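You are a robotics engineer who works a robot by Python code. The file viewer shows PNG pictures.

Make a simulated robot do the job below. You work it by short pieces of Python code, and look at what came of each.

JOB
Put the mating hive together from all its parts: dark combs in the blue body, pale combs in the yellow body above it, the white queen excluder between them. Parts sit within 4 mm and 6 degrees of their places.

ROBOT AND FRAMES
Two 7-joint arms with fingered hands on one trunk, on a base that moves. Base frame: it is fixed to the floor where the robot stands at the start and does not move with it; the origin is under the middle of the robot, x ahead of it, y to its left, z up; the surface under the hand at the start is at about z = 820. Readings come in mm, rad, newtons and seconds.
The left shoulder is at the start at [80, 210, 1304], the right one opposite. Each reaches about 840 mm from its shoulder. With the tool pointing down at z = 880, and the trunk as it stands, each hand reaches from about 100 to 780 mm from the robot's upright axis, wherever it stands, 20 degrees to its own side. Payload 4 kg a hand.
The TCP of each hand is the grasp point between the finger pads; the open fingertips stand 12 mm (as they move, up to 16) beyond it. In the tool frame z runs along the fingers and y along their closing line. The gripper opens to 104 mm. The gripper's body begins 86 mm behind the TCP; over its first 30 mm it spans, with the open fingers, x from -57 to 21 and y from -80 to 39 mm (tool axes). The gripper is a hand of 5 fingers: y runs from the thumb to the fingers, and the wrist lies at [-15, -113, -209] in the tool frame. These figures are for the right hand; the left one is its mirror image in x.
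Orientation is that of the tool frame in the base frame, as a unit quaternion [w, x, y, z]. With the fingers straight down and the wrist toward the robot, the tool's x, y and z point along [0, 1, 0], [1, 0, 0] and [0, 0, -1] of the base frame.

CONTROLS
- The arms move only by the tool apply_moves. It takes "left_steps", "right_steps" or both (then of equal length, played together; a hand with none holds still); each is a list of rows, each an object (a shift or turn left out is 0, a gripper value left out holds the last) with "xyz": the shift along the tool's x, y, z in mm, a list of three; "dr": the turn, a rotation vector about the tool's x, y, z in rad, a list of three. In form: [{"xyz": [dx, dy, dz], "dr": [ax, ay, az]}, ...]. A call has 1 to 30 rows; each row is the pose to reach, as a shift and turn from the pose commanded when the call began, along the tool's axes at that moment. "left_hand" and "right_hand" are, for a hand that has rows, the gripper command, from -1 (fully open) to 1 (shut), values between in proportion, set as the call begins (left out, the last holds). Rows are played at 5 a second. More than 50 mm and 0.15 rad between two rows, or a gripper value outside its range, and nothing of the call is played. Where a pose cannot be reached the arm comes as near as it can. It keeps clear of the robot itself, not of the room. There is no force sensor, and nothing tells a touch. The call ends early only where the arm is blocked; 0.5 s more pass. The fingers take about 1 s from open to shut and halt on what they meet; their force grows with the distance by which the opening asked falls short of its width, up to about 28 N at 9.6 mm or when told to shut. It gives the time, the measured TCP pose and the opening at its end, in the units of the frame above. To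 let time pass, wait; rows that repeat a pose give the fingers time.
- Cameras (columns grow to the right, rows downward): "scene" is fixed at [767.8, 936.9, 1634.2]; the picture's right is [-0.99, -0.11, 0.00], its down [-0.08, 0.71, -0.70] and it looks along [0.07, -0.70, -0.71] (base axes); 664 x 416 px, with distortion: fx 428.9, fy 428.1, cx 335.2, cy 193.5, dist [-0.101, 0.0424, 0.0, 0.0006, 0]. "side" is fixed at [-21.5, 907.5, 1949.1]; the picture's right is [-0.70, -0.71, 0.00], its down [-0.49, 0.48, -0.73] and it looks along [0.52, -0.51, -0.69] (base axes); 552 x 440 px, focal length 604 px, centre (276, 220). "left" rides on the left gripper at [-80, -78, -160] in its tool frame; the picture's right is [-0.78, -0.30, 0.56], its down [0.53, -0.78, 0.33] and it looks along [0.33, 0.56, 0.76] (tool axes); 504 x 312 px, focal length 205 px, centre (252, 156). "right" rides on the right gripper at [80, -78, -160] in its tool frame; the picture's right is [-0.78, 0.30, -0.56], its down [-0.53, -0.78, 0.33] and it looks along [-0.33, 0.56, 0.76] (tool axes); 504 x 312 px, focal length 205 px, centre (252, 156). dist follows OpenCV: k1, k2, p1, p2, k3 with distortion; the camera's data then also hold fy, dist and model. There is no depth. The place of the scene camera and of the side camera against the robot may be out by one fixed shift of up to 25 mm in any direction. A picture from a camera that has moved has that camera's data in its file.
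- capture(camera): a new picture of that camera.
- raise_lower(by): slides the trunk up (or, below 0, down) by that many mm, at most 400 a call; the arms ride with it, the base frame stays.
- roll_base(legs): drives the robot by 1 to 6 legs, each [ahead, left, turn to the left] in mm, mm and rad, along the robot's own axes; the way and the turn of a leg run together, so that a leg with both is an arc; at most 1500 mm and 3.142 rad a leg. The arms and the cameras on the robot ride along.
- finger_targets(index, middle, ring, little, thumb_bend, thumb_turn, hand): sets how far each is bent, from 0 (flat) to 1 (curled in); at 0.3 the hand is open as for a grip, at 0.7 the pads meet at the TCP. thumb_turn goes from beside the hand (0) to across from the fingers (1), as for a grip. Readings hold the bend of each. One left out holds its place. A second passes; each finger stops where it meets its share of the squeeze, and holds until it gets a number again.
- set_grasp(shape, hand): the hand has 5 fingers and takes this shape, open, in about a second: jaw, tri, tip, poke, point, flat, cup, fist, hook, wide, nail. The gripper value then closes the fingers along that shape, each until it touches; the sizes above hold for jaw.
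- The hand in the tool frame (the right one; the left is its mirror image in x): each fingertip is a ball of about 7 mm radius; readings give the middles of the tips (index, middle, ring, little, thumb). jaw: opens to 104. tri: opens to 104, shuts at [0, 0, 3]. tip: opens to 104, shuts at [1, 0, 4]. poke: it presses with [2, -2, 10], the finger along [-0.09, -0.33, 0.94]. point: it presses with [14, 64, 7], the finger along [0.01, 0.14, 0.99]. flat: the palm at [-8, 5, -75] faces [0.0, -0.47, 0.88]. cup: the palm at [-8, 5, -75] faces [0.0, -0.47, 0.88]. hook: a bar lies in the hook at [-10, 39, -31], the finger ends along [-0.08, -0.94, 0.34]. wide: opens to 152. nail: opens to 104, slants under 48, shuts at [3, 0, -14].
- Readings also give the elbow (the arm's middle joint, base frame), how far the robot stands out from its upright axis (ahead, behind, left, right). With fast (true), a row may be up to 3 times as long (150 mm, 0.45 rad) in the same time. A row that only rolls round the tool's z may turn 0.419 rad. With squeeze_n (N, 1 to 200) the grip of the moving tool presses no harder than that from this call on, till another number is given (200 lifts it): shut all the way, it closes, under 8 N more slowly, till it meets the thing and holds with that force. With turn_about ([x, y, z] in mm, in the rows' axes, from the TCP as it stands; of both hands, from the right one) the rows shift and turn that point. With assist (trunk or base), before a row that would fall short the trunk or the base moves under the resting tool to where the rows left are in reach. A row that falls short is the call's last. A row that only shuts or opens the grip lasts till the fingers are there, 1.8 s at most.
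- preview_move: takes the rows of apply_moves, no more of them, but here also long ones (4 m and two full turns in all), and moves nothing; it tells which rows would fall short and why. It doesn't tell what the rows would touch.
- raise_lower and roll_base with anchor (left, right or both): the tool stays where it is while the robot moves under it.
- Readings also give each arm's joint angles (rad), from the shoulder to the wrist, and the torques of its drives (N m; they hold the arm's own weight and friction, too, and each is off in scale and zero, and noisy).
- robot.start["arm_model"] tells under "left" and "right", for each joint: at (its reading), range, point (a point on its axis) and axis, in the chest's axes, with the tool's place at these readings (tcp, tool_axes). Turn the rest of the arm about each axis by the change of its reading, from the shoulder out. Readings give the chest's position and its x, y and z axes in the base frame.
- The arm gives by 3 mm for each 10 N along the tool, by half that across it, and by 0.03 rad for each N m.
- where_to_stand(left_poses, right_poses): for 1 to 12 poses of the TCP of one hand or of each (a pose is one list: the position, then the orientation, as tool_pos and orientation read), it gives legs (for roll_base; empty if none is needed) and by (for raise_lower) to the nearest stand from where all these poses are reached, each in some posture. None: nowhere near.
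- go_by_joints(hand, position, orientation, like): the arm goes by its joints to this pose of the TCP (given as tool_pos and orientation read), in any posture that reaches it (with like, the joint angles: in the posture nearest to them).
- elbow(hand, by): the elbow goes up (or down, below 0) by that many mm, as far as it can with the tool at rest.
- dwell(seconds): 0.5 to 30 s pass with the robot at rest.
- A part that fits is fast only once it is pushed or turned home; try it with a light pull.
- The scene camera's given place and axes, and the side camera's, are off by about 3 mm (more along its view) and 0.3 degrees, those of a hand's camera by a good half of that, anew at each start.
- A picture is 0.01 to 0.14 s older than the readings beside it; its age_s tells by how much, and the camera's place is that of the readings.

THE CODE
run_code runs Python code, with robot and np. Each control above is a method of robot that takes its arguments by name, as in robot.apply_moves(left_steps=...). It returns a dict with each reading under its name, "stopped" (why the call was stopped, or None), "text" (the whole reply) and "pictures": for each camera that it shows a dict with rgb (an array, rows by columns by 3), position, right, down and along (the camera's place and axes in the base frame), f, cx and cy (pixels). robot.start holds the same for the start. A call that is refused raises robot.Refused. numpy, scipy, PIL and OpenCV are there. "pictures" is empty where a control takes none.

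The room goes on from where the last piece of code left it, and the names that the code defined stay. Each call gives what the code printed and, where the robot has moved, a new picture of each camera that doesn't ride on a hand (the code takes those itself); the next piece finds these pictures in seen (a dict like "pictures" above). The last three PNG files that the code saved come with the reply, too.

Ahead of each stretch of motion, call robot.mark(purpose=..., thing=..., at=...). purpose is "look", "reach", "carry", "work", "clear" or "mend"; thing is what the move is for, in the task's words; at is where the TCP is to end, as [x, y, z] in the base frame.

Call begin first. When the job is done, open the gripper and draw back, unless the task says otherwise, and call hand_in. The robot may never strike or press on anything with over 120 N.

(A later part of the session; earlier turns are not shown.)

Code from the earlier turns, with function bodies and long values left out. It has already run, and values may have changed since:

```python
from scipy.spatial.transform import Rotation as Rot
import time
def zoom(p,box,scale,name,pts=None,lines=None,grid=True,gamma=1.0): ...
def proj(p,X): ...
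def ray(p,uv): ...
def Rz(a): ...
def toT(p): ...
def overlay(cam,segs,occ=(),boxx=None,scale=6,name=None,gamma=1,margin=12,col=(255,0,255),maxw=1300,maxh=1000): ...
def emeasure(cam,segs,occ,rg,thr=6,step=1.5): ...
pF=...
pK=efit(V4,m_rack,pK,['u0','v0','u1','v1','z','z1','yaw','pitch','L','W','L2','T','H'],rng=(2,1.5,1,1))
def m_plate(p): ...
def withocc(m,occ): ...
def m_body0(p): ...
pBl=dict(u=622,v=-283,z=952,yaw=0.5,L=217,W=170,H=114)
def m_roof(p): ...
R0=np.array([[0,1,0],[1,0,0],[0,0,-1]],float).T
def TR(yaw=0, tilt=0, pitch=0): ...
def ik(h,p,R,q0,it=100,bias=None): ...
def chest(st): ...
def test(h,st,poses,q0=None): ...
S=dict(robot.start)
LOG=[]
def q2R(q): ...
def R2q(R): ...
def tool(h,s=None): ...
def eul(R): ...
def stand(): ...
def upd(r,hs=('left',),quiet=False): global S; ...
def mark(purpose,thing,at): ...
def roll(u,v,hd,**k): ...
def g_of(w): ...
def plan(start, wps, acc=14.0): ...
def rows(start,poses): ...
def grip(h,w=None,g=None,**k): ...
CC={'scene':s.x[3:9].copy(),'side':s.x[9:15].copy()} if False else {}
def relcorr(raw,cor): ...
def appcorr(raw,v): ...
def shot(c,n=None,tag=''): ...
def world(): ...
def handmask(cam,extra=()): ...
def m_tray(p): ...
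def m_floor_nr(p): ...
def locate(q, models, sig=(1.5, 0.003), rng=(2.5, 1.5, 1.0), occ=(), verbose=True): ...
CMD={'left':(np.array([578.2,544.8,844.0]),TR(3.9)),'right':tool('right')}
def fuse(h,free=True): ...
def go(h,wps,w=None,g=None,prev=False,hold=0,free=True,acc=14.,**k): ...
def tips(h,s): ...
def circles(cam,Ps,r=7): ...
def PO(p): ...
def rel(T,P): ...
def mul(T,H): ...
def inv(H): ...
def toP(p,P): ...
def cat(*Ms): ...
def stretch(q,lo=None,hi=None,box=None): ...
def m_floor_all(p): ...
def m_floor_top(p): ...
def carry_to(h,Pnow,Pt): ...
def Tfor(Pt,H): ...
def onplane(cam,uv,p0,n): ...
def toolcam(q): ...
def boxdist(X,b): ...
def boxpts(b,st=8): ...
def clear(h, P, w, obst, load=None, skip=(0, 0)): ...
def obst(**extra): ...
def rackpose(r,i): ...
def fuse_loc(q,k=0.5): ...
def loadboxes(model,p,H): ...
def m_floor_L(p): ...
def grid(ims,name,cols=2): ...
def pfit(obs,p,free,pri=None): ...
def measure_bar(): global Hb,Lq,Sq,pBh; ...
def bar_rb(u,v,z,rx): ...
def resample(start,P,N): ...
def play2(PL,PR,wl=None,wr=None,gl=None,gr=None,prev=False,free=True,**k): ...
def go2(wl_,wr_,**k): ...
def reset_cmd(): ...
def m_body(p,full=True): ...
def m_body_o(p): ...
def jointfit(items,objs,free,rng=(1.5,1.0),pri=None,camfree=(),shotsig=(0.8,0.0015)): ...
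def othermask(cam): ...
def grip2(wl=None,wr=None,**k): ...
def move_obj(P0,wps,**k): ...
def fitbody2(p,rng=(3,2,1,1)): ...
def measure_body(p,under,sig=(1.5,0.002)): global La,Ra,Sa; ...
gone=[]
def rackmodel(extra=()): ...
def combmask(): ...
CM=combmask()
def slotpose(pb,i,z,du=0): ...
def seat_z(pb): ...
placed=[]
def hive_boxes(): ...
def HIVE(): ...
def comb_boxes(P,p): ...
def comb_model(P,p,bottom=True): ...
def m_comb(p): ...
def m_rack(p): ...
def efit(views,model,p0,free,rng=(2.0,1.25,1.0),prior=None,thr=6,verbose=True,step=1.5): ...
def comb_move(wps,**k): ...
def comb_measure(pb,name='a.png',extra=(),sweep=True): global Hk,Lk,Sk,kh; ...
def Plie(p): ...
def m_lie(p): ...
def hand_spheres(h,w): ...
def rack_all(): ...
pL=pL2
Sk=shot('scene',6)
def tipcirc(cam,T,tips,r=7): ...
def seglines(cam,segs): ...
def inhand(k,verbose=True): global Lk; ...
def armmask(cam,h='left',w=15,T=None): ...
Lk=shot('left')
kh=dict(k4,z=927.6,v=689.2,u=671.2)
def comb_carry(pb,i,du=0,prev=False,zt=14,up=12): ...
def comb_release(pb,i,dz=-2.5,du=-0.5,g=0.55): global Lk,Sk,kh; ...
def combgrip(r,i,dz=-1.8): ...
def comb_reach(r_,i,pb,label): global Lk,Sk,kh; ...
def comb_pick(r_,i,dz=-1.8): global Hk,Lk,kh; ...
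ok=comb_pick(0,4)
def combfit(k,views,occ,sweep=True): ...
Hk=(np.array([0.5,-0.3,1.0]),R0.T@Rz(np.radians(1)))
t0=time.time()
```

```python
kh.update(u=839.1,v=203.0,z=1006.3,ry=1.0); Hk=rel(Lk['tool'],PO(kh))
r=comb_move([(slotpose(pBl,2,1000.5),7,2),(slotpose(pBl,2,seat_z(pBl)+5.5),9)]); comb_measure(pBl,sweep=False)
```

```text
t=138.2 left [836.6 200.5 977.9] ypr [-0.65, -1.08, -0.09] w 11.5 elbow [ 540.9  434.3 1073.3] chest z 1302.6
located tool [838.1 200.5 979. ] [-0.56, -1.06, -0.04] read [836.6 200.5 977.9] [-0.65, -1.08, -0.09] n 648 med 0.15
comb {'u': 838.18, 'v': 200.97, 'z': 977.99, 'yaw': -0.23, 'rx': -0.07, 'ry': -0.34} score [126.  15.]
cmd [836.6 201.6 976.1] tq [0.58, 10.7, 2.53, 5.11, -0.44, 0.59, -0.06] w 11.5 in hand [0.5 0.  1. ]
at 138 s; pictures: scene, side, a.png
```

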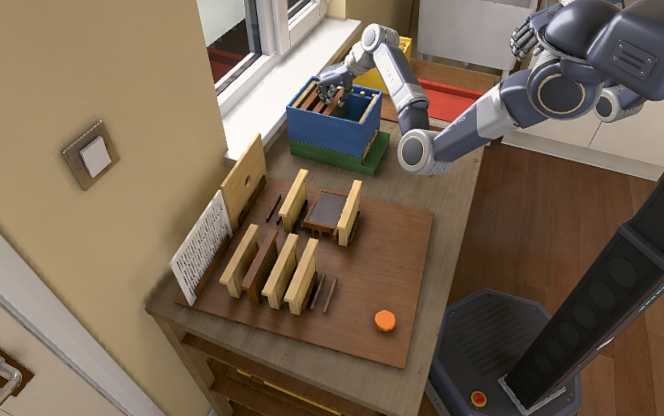

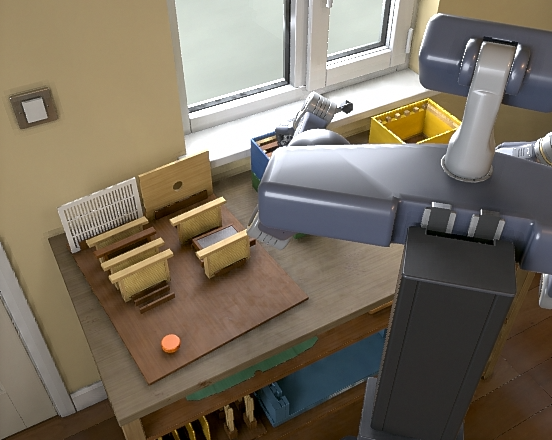

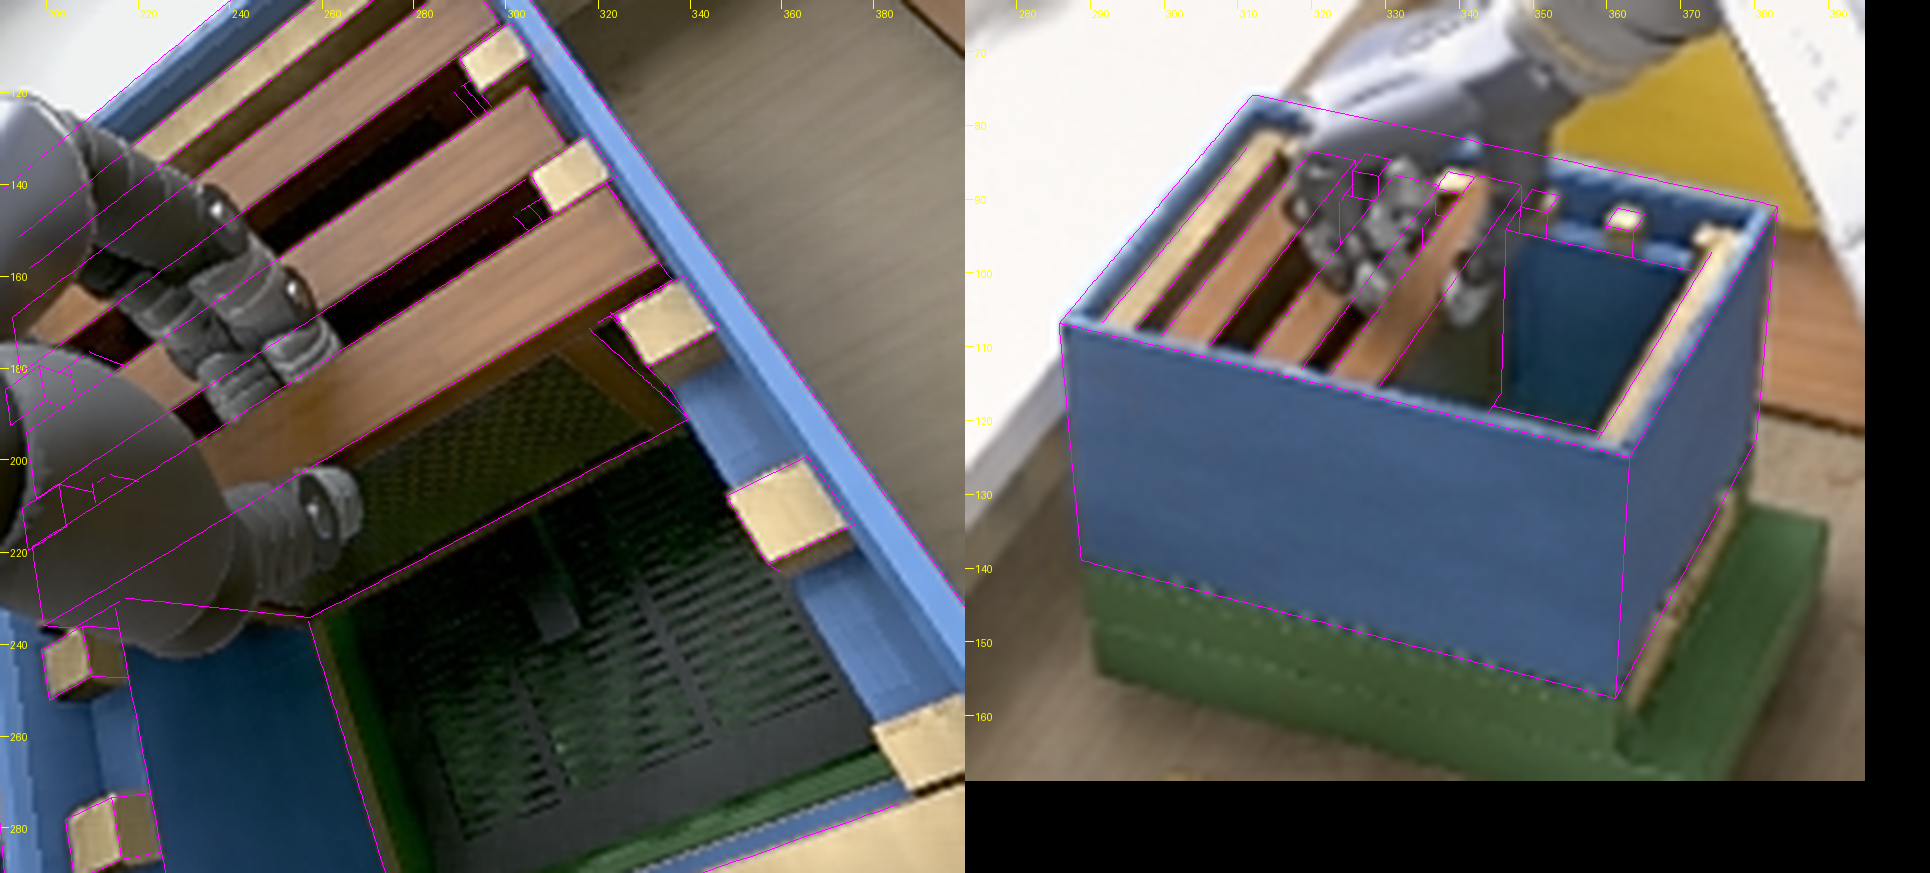

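```python
comb_release(pBl,2,dz=0,g=0.56)
```

```text
t=139.5 left [837.1 200.7 978.3] ypr [-0.65, -1.08, -0.09] w 24.9 elbow [ 542.7  438.6 1073.5] chest z 1302.6
[[-7.7, 18.9, 3.9], [10.2, 16.9, 2.7], [24.4, -2.8, -65.9], [37.4, -4.9, -71.5], [0.3, -20.0, 2.5]]
located tool [836.6 201.1 979.4] [-0.6, -1.07, -0.02] read [837.1 200.7 978.3] [-0.65, -1.08, -0.09] n 653 med 0.15
{'u': 837.08, 'v': 199.91, 'z': 971.59, 'yaw': -0.64, 'ry': -0.67} [(149, 0.16), (23, 0.23)]
off its place [ 0.1 -1.9 -1.5]
at 140 s; pictures: scene, side, a.png
```

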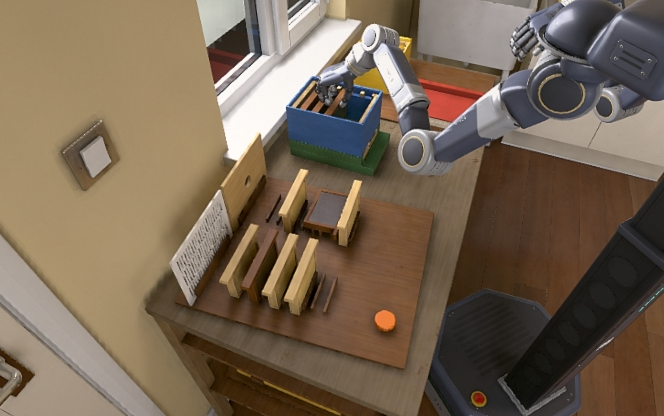

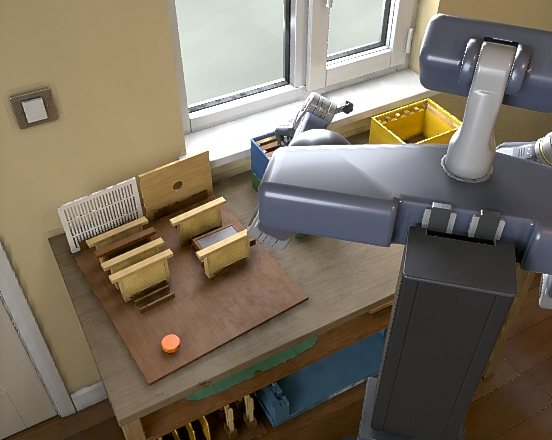

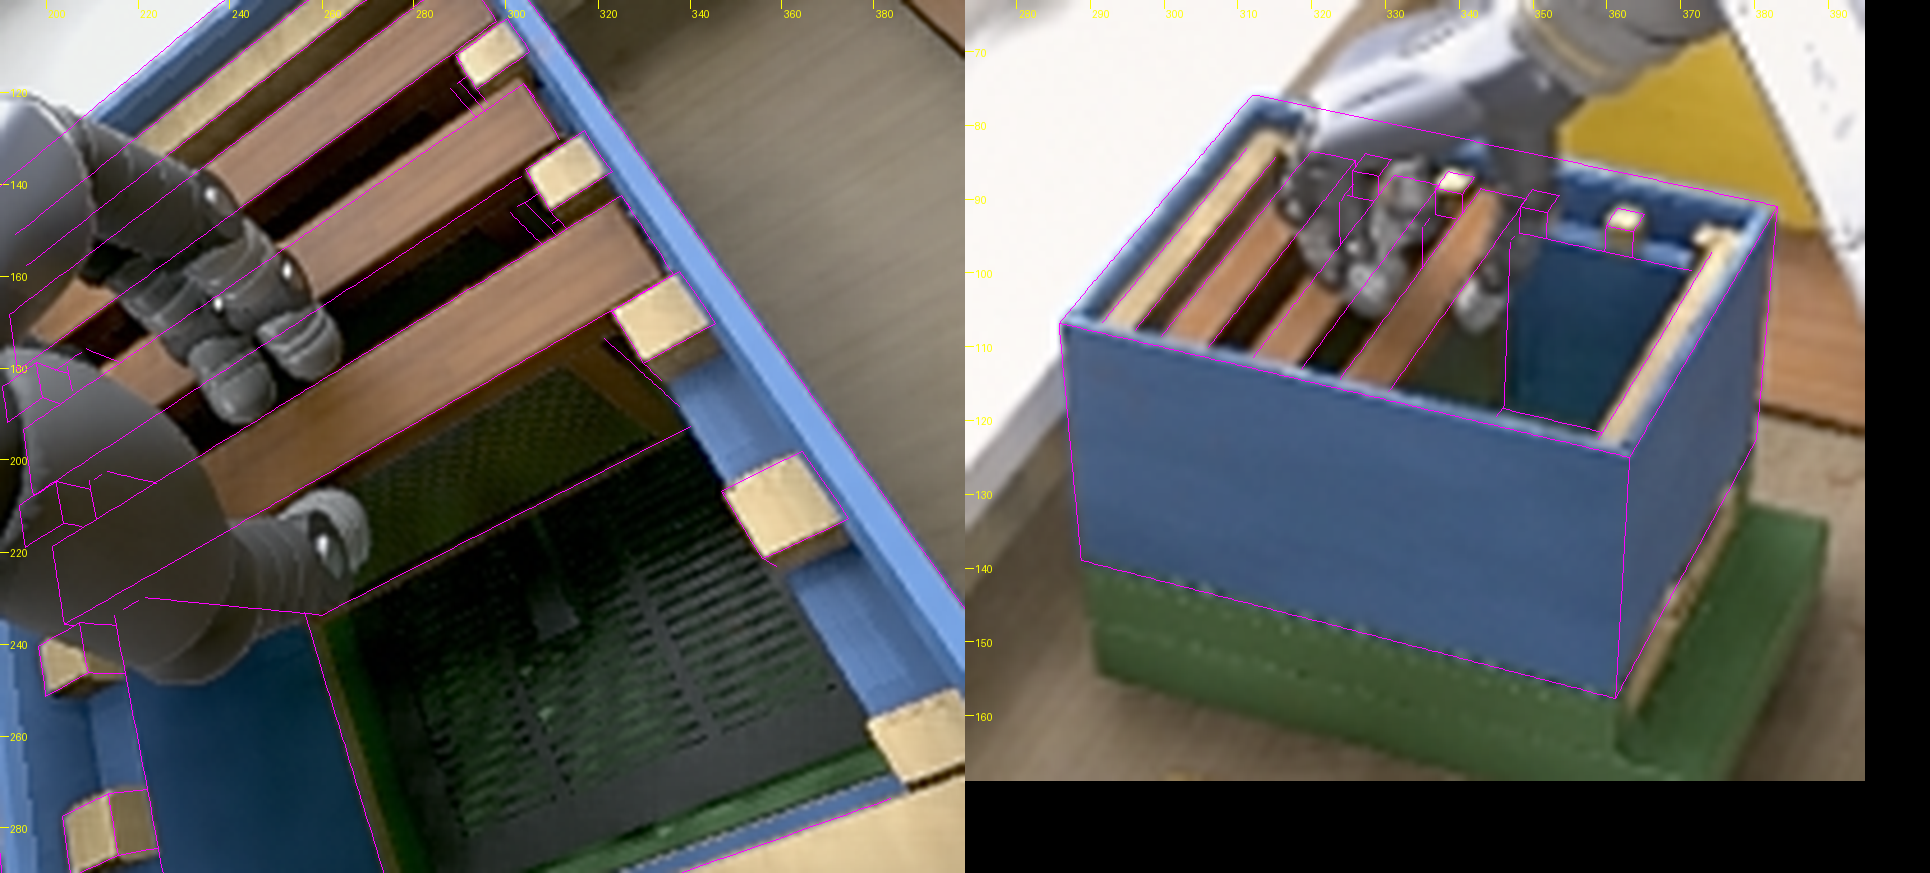

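```python
comb_reach(1,3,pBl,'dark comb')
```

```text
19 rows; clearance: {('rack', 'hand'): (15.4, 18), ('combs', 'hand'): (44.5, 2)}
t=143.9 left [808.  700.9 941.8] ypr [4.09, 0.07, -0.09] w 27.0 elbow [ 447.7  571.9 1044.2] chest z 1302.7
located tool [807.4 703.3 942. ] [4.36, -0.14, -0.18] read [808.  700.9 941.8] [4.09, 0.07, -0.09] n 948 med 0.29
{'u': 807.42, 'v': 700.43, 'yaw': 5.16, 'ry': 0.92} [(134, 0.2), (83, 0.2)]
{'u': 807.4, 'v': 699.8, 'z': 915.4, 'yaw': 5.1, 'rx': 0.0, 'ry': 0.0} [[-8.3, 19.5, 3.0], [9.0, 20.6, 3.6], [24.5, -7.7, -55.3], [36.0, -7.3, -60.7], [0.3, -21.2, 3.6]]
at 144 s; pictures: scene, side, a.png
```

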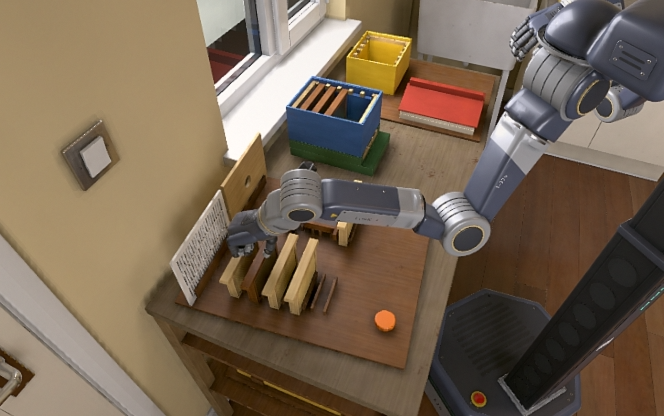

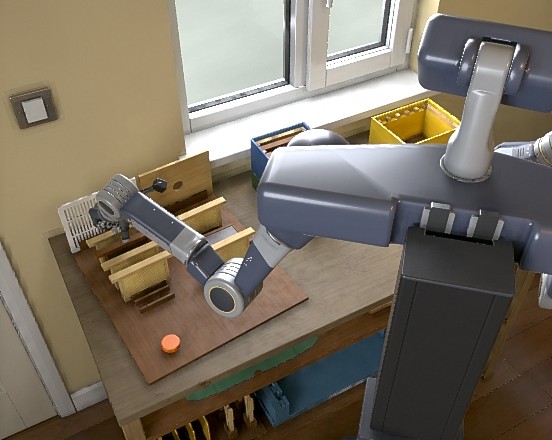

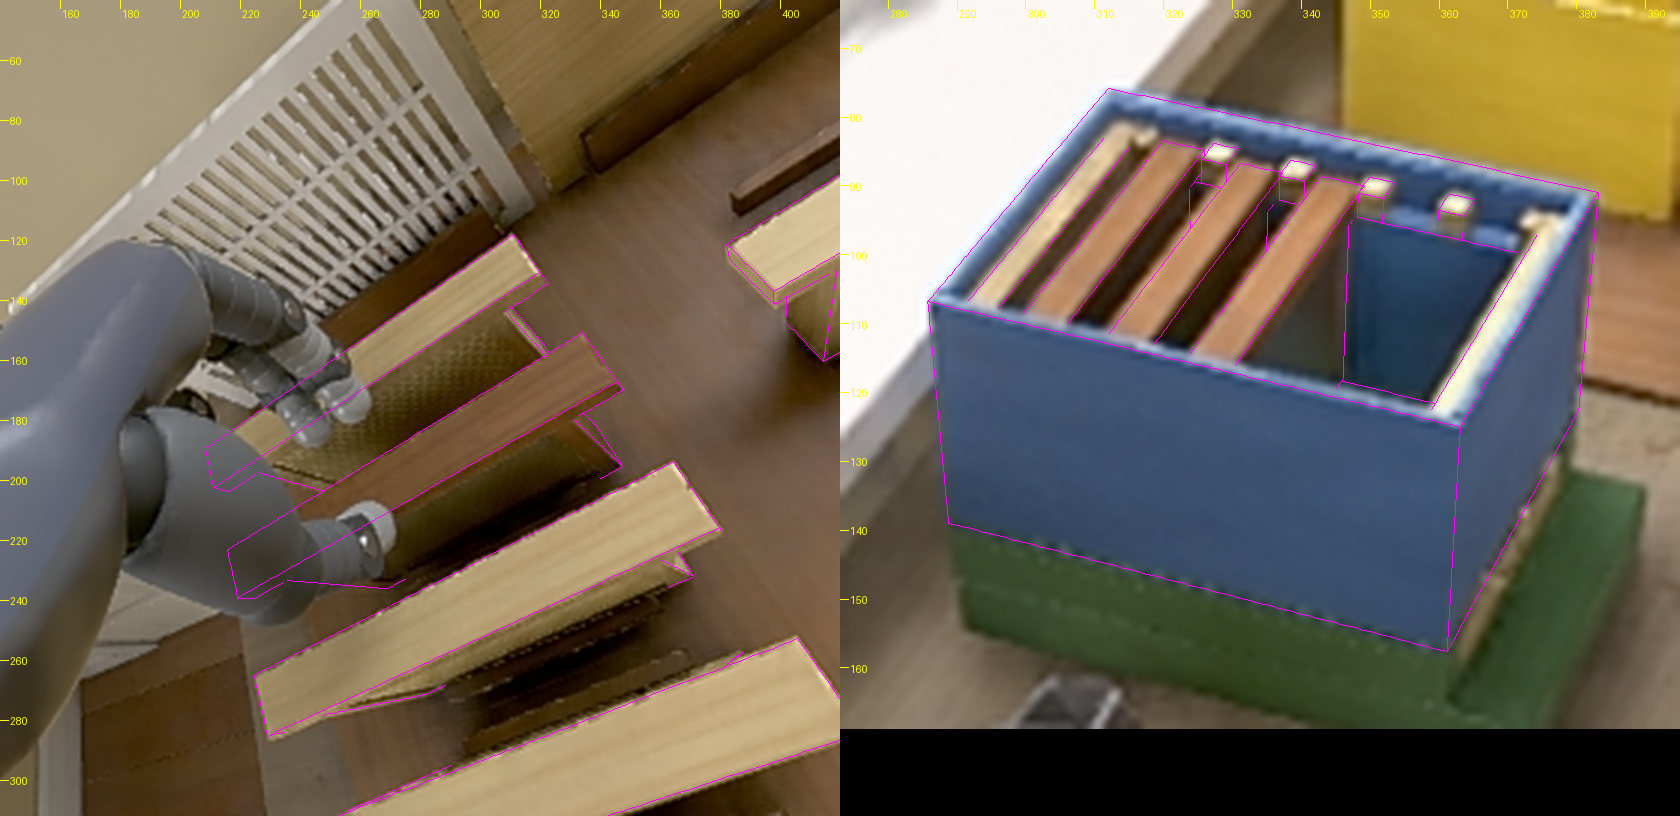

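```python
ok=comb_pick(1,3); print(ok); Hk=(np.array([Hk[0][0]+1.0,0.2,Hk[0][2]]),Hk[1])
if ok:
    r=comb_carry(pBl,1,du=-0.5,up=20,zt=12); print(S['left_fingertips']); comb_measure(pBl)
```

```text
t=145.0 left [809.6 699.9 917.8] ypr [4.25, -0.65, 0.06] w 26.9 elbow [ 442.2  564.6 1038.3] chest z 1304.0
t=146.3 left [810.  699.8 917.9] ypr [4.09, -0.72, 0.15] w 15.3 elbow [ 442.2  564.6 1038.3] chest z 1303.9
[[-7.9, 13.2, 3.6], [8.7, 12.9, 2.6], [24.6, -6.5, -60.4], [35.8, -7.7, -65.9], [0.2, -16.2, 2.1]]
located tool [809.5 700.9 920.9] [4.04, -0.49, 0.23] read [810.  699.8 917.9] [4.09, -0.72, 0.15] n 810 med 0.22
{'u': 805.29, 'v': 698.34, 'z': 915.43, 'yaw': 6.32, 'ry': 2.15} [(122, 0.11)]
in hand [-2.2 -4.5  5.4] [-0.3  2.6  2.3]
False
at 146 s; pictures: scene, side, b.png
```

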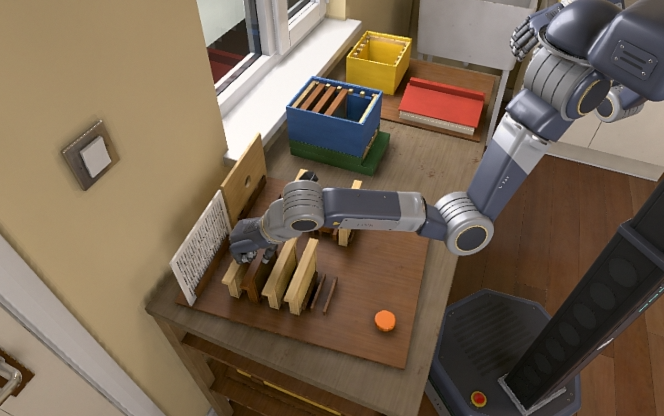

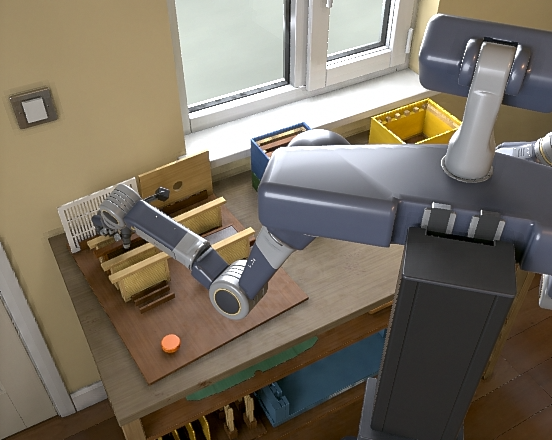

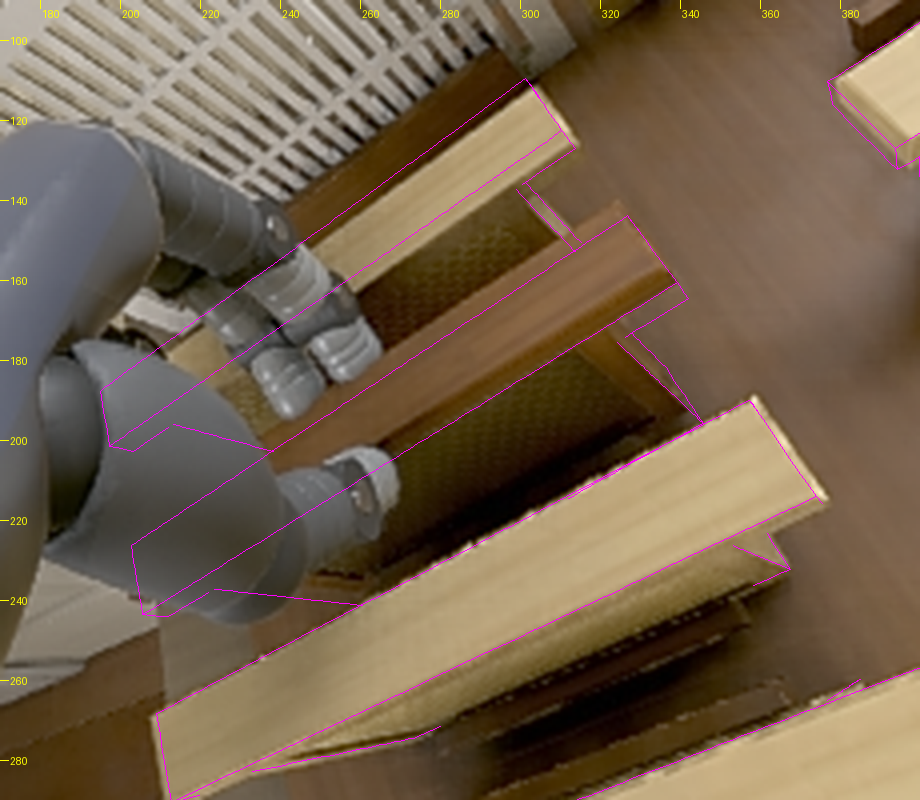

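```python
for s_ in LOG[-4:]: print(s_['time_s'],toT(s_['left_tool_pos']),s_['left_joint torques'],s_['left_fingertips'],s_['left_bend'])
print(CMD['left'][0])
Sk=shot('scene',6); Sd=shot('side',6)
ims=[]
for c in(Sk,Sd):
    uv=proj(c,tool('left')[0])[0].astype(int); bx=(uv[0]-50,uv[1]-45,uv[0]+45,uv[1]+55)
    ims+=[overlay(c,*cat(m_rack(pK),m_comb(rackpose(1,3))),boxx=bx,scale=7,gamma=.7),zoom(c,bx,7,None,gamma=.7)]
grid(ims,'b.png')
```

```text
139.5 [837.1 200.7 978.3] [0.72, 12.0, 2.96, 5.44, -0.76, 0.62, 0.02] [[-7.7, 18.9, 3.9], [10.2, 16.9, 2.7], [24.4, -2.8, -65.9], [37.4, -4.9, -71.5], [0.3, -20.0, 2.5]] [0.61, 0.63, 1.0, 1.0, 0.6, 1.0]
143.9 [808.  700.9 941.8] [-0.18, 11.17, 1.47, 7.56, 0.19, 0.78, 0.09] [[-8.3, 19.5, 3.0], [9.0, 20.6, 3.6], [24.5, -7.7, -55.3], [36.0, -7.3, -60.7], [0.3, -21.2, 3.6]] [0.6, 0.59, 0.95, 0.96, 0.59, 1.0]
145.0 [809.6 699.9 917.8] [-0.19, 8.29, 0.91, 5.23, 0.02, 0.27, 0.04] [[-8.3, 19.5, 3.0], [9.0, 18.9, 3.6], [24.5, -7.7, -55.3], [36.0, -7.3, -60.7], [0.3, -21.2, 3.6]] [0.6, 0.61, 0.95, 0.96, 0.59, 1.0]
146.3 [810.  699.8 917.9] [-0.18, 8.49, 0.8, 4.68, -0.01, 0.2, -0.01] [[-7.9, 13.2, 3.6], [8.7, 12.9, 2.6], [24.6, -6.5, -60.4], [35.8, -7.7, -65.9], [0.2, -16.2, 2.1]] [0.65, 0.66, 0.98, 0.99, 0.62, 1.0]
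[808.6 700.4 915.7]
at 146 s; pictures: b.png
```

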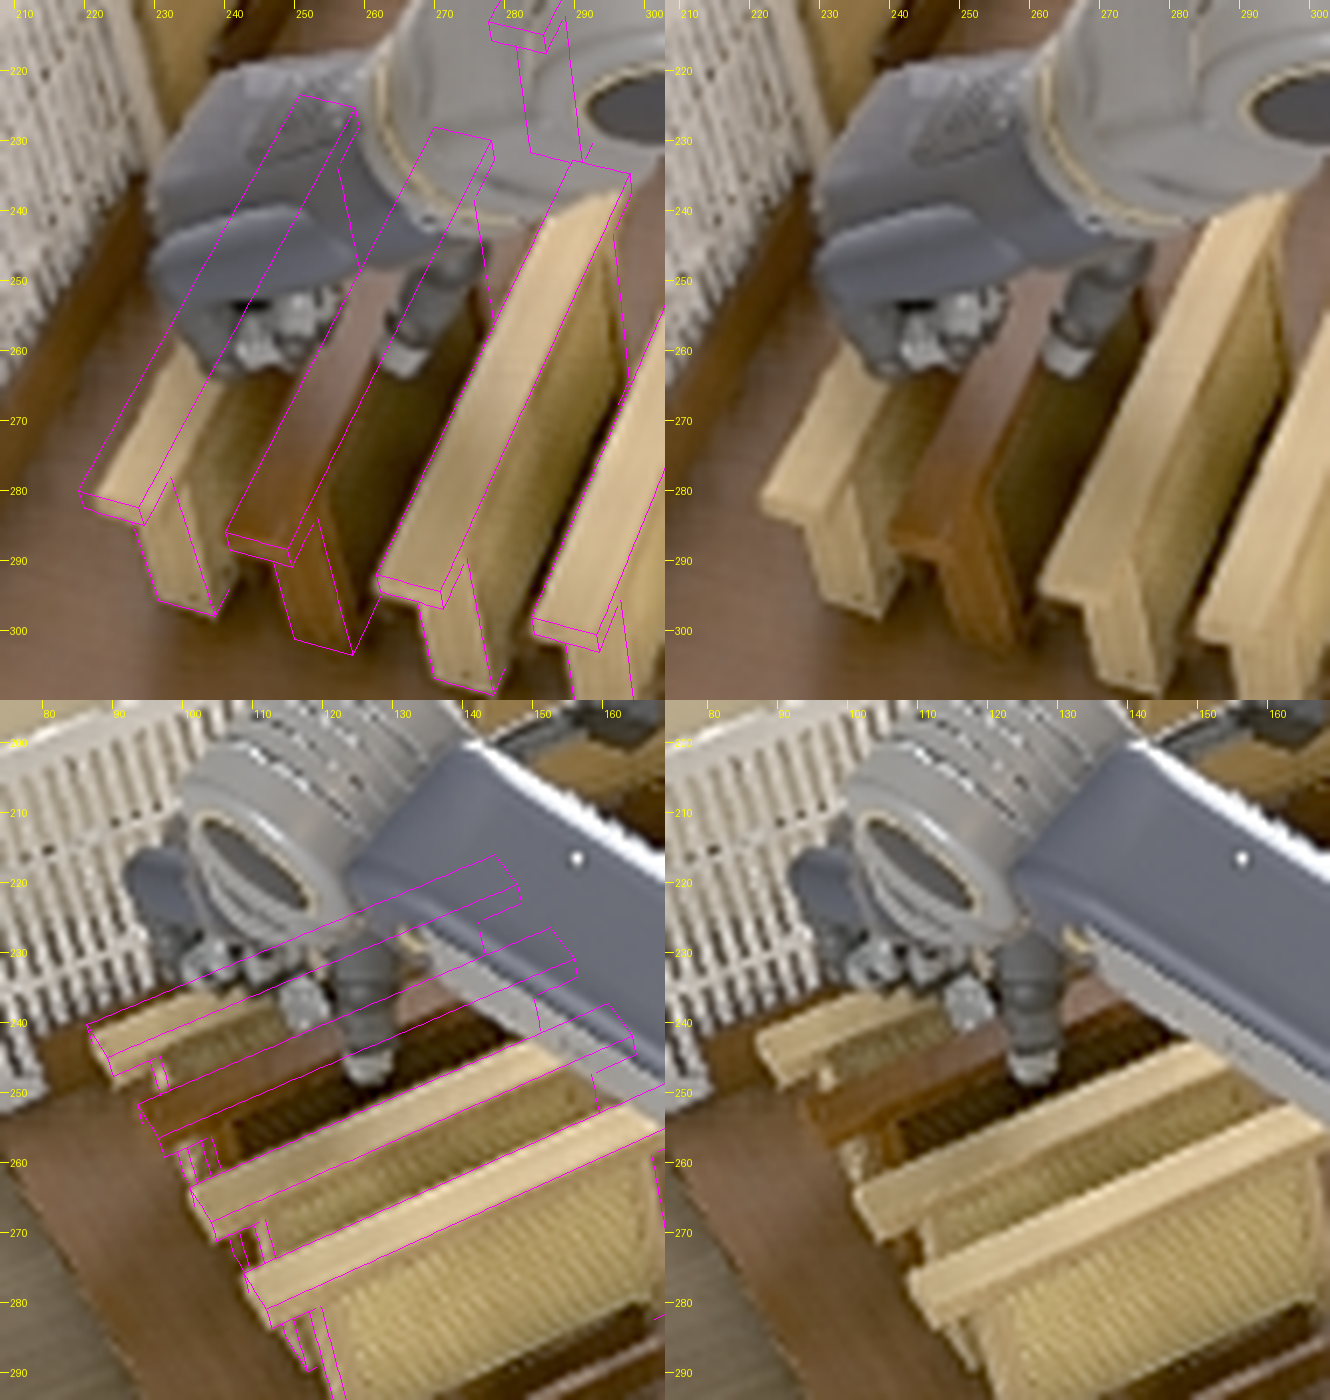

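```python
k=dict(rackpose(1,3),u=807.42,v=700.43,yaw=5.16); d=Rz(np.radians(k['yaw']))@[1,0,0]
CMD['left']=(np.array([k['u'],k['v'],pK['z']-1.8])+d*0.5,TR(k['yaw']-1))
mark('mend','dark comb',[806,700,914])
o=np.array([k['u'],k['v'],pK['z']])-d*1.8
r=go('left',[(o+[0,0,5],TR(k['yaw']-1),3)],g=0.57,free=False); print(S['left_fingertips'],S['left_joint torques'])
r=go('left',[(o+[0,0,-1.5],TR(k['yaw']-1),4)],free=False); print(S['left_fingertips'],S['left_joint torques'])
Lk=shot('left'); Lk['mask']=CM
locate(Lk,[m_rack(dict(pK,gone=gone+[(1,4)])),m_lie(pL),m_comb(k)],occ=m_comb(rackpose(1,4))[1])
overlay(Lk,*cat(rack_all(),m_comb(k)),boxx=(170,90,400,290),scale=4,gamma=.7,name='b.png')
```

```text
t=147.4 left [806.3 700.1 921.1] ypr [4.09, -0.02, -0.16] w 24.2 elbow [ 440.5  567.4 1040.7] chest z 1303.1
[[-9.2, 17.0, 4.0], [9.7, 16.9, 3.0], [25.3, -7.9, -57.9], [36.4, -8.2, -63.9], [0.0, -19.1, 1.6]] [-0.18, 11.63, 1.7, 6.85, 0.28, 0.73, 0.05]
t=148.4 left [807.  700.9 914.9] ypr [4.09, -0.02, -0.16] w 21.3 elbow [ 437.9  567.6 1038.2] chest z 1303.1
[[-8.5, 18.4, 4.4], [8.6, 18.3, 4.4], [25.0, -8.5, -54.4], [35.6, -7.5, -61.7], [0.6, -18.9, 3.0]] [-0.27, 11.48, 1.45, 7.18, 0.21, 0.82, 0.1]
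located tool [807.5 702.7 916.8] [4.29, -0.19, 0.14] read [807.  700.9 914.9] [4.09, -0.02, -0.16] n 949 med 0.22
at 148 s; pictures: scene, side, b.png
```

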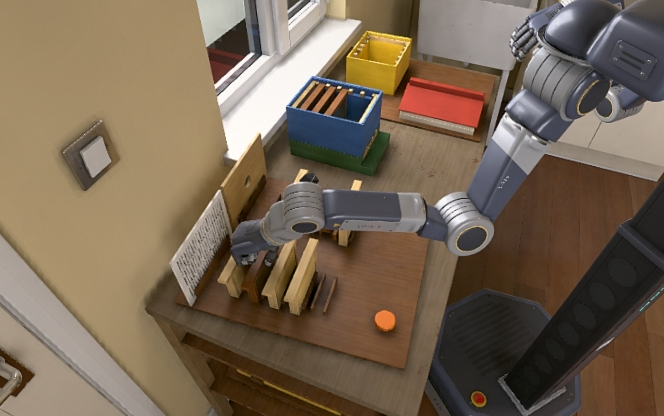

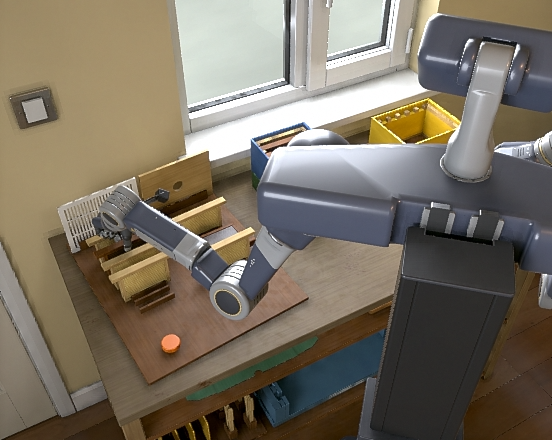

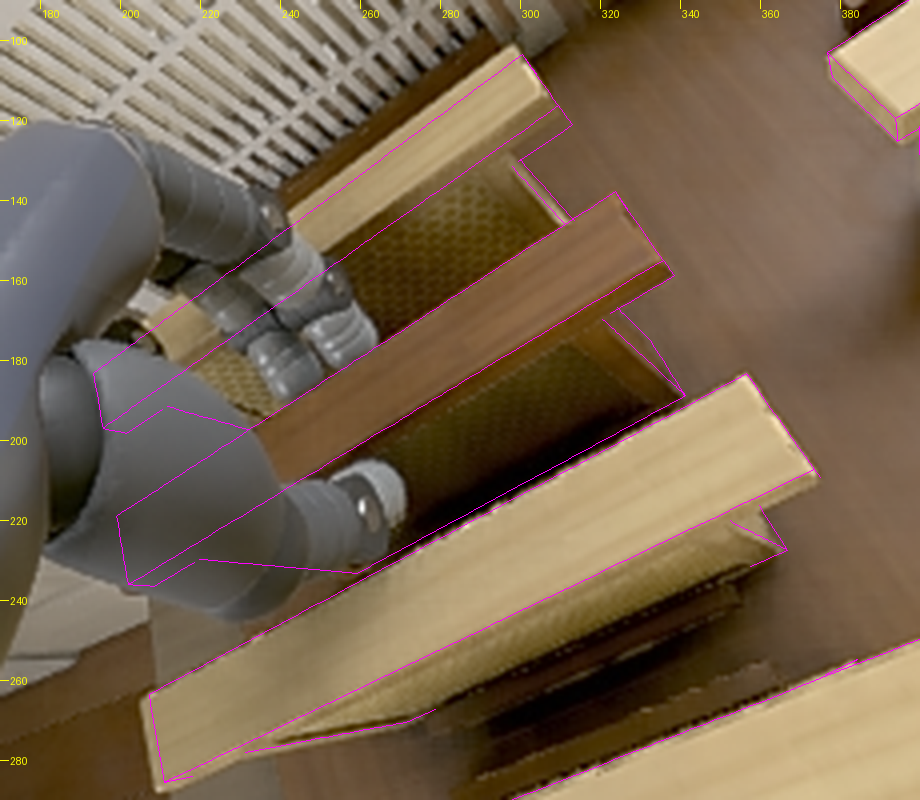

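```python
T=tool('left'); raw=appcorr(Lk['raw'],CC['left'])
def px2tool(cam,T,uv,x):
    d_=T[1].T@ray(cam,uv); o=T[1].T@(cam['position']-T[0]); t=(x-o[0])/d_[0]; return o+t*d_
for n,uv,x in[('index PIP screw',(237.5,143.5),-13),('index DIP screw',(253.5,162.5),-13),('index tip',(256,176),-6),('thumb IP screw',(262,217),-5),('thumb tip',(263,213),3)]:
    print(n,px2tool(raw,T,uv,x))
Sk=shot('scene',6); Sd=shot('side',6)
ims=[zoom(Lk,(180,110,290,240),5.4,None,gamma=.7)]
for c in(Sk,Sd):
    uv=proj(c,tool('left')[0])[0].astype(int); bx=(uv[0]-50,uv[1]-45,uv[0]+45,uv[1]+55)
    ims+=[overlay(c,*cat(m_rack(pK),m_comb(rackpose(1,3))),boxx=bx,scale=7,gamma=.7)]
grid(ims,'b.png',cols=3)
```

```text
index PIP screw [-13.   40.4 -24.6]
index DIP screw [-13.   25.3  -5.5]
index tip [-6.  16.8  4.3]
thumb IP screw [ -5.  -27.8 -10.4]
thumb tip [  3.  -17.9   9.8]
at 148 s; pictures: b.png
```

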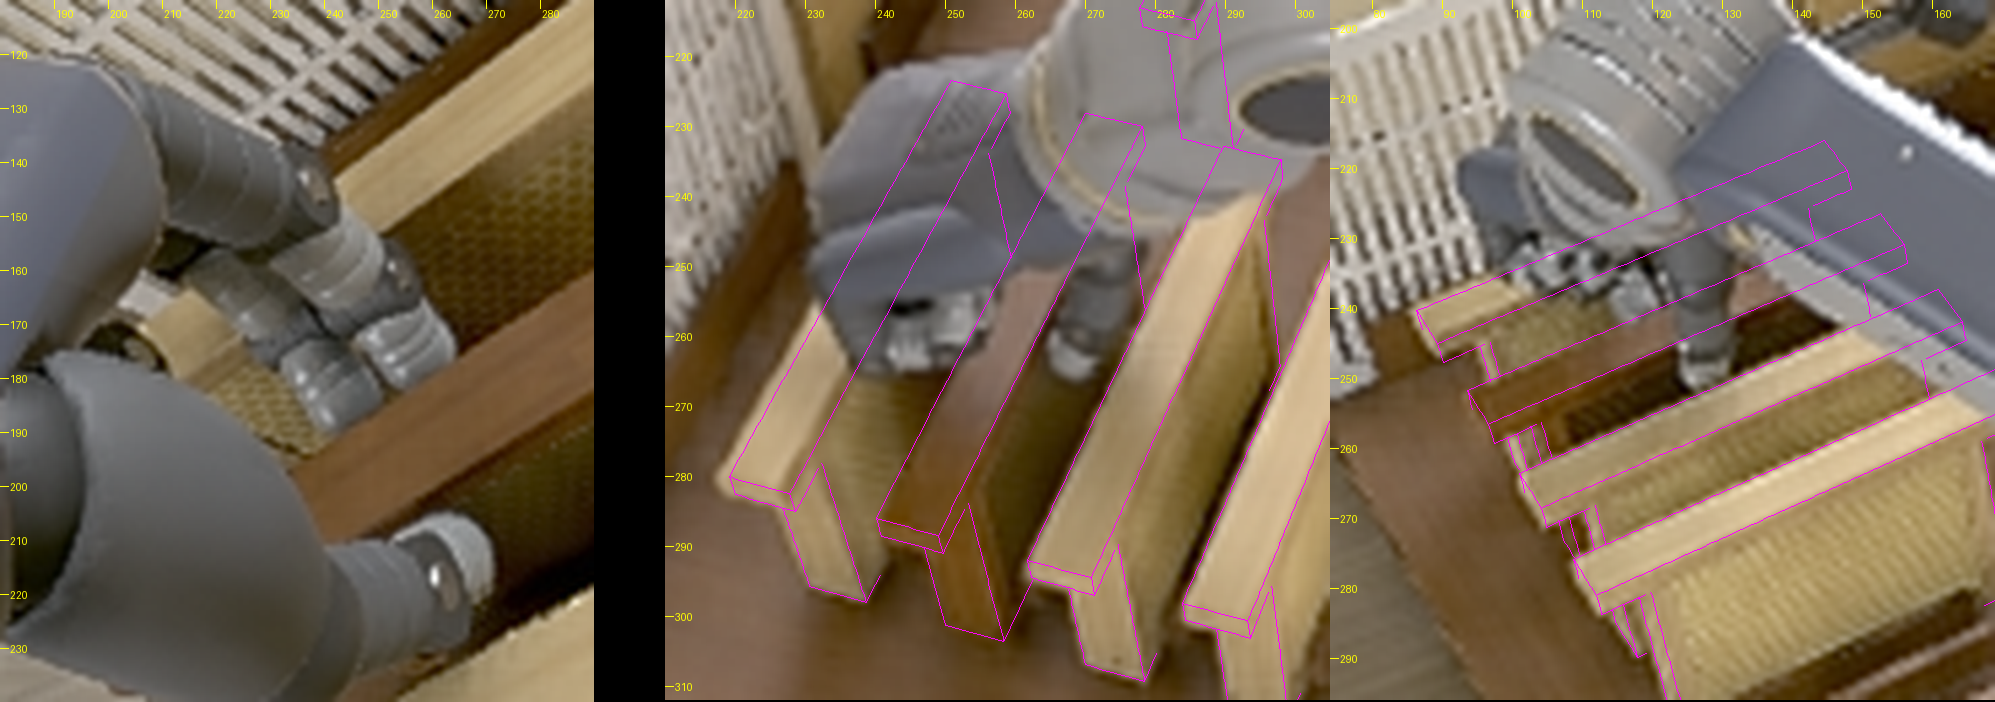

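```python
_hs2=hand_spheres
def hand_spheres(h,w):
    t=w/2+7; ex=np.array([(10,t+12,0,8),(10,t+20,-8,8),(10,min(t+29,66),-19,8),(-7,t+9,-4,7.5),(-7,min(t+23,62),-24,8)],float)
    if h=='right': ex[:,0]*=-1
    return np.r_[_hs2(h,w),ex]
grip('left',g=1.0); print(S['left_joint torques'])
Lk=shot('left'); Lk['mask']=CM
locate(Lk,[rack_all()],occ=m_comb(k)[1])
kh=efit([Lk],withocc(lambda p:comb_model(PO(p),pK,False),m_rack(pK)[1]),k,['u','v','z','yaw','ry'],prior=dict(u=2,v=1.5,z=0.3,yaw=2,ry=3),rng=(3,2,1,1))
H=rel(Lk['tool'],PO(kh)); print('in hand',H[0],np.degrees(Rot.from_matrix(R0@H[1]).as_rotvec()))
overlay(Lk,*cat(rack_all(),m_comb(kh)),boxx=(170,90,400,290),scale=4,gamma=.7,name='b.png')
```

```text
t=149.5 left [807.3 700.8 914.7] ypr [4.09, -0.02, -0.16] w 13.4 elbow [ 437.9  567.6 1038.2] chest z 1303.1
[[-7.1, 15.6, 3.9], [8.6, 14.8, 3.1], [24.3, -8.0, -60.3], [36.2, -7.5, -65.7], [0.3, -13.6, 3.1]]
[0.27, 10.94, 1.87, 7.89, 0.27, 0.79, -0.02]
located tool [807.8 702.4 917.4] [4.24, -0.2, 0.32] read [807.3 700.8 914.7] [4.09, -0.02, -0.16] n 860 med 0.21
{'u': 809.41, 'v': 701.76, 'z': 915.55, 'yaw': 5.84, 'ry': 3.57} [(147, 0.1)]
in hand [-0.8  1.6  1.8] [-0.4  3.8  1.6]
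at 150 s; pictures: scene, side, b.png
```

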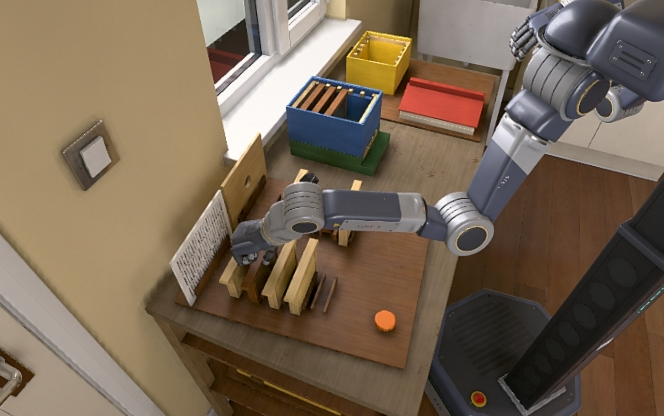

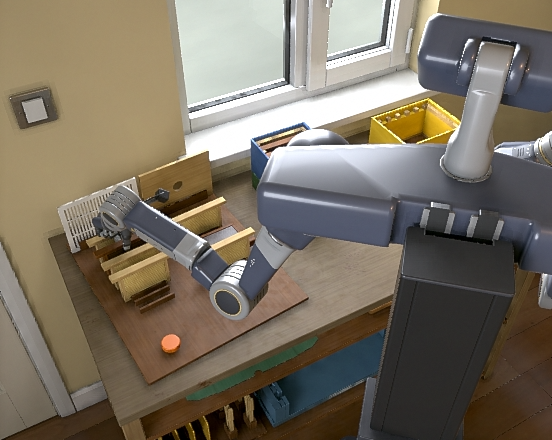

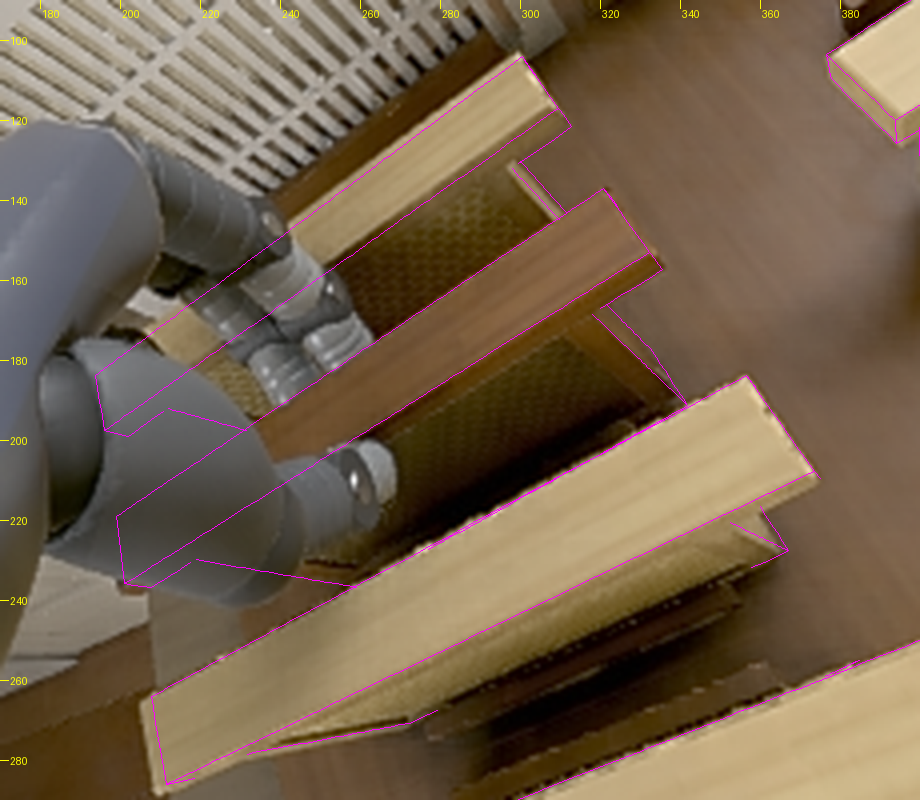

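```python
Hk=(np.array([0.3,0.8,1.0]),R0.T@Rz(np.radians(1.0))); fuse('left')
r=comb_carry(pBl,1,du=-0.5,up=20,zt=12); print(S['left_fingertips']); comb_measure(pBl)
```

```text
25 rows; clearance: {('table', 'load'): (28.5, 1), ('floor', 'load'): (40.5, 24), ('rack', 'hand'): (15.6, 1), ('rack', 'load'): (26.3, 1), ('blue', 'hand'): (35.1, 24), ('blue', 'load'): (4.0, 24), ('combs', 'hand'): (18.7, 24), ('combs', 'load'): (15.9, 21.5)}
t=155.0 left [ 799.7  199.8 1001.7] ypr [-0.81, -0.12, -0.23] w 11.6 elbow [ 538.   440.2 1073.7] chest z 1302.3
[[-10.7, 14.9, 3.7], [11.4, 14.0, 2.4], [25.0, -4.9, -65.8], [36.2, -5.0, -70.5], [-2.1, -13.9, 3.4]]
located tool [ 800.3  199.9 1003.1] [-0.74, -0.24, -0.11] read [ 799.7  199.8 1001.7] [-0.81, -0.12, -0.23] n 752 med 0.18
comb {'u': 801.83, 'v': 196.36, 'z': 1001.82, 'yaw': 2.43, 'rx': 0.57, 'ry': 1.76} score [113.  18.]
cmd [ 800.4  201.1 1001.2] tq [0.09, 12.23, 3.2, 6.27, -0.53, 0.63, 0.02] w 11.6 in hand [-3.5  1.6  1.3]
at 155 s; pictures: scene, side, a.png
```

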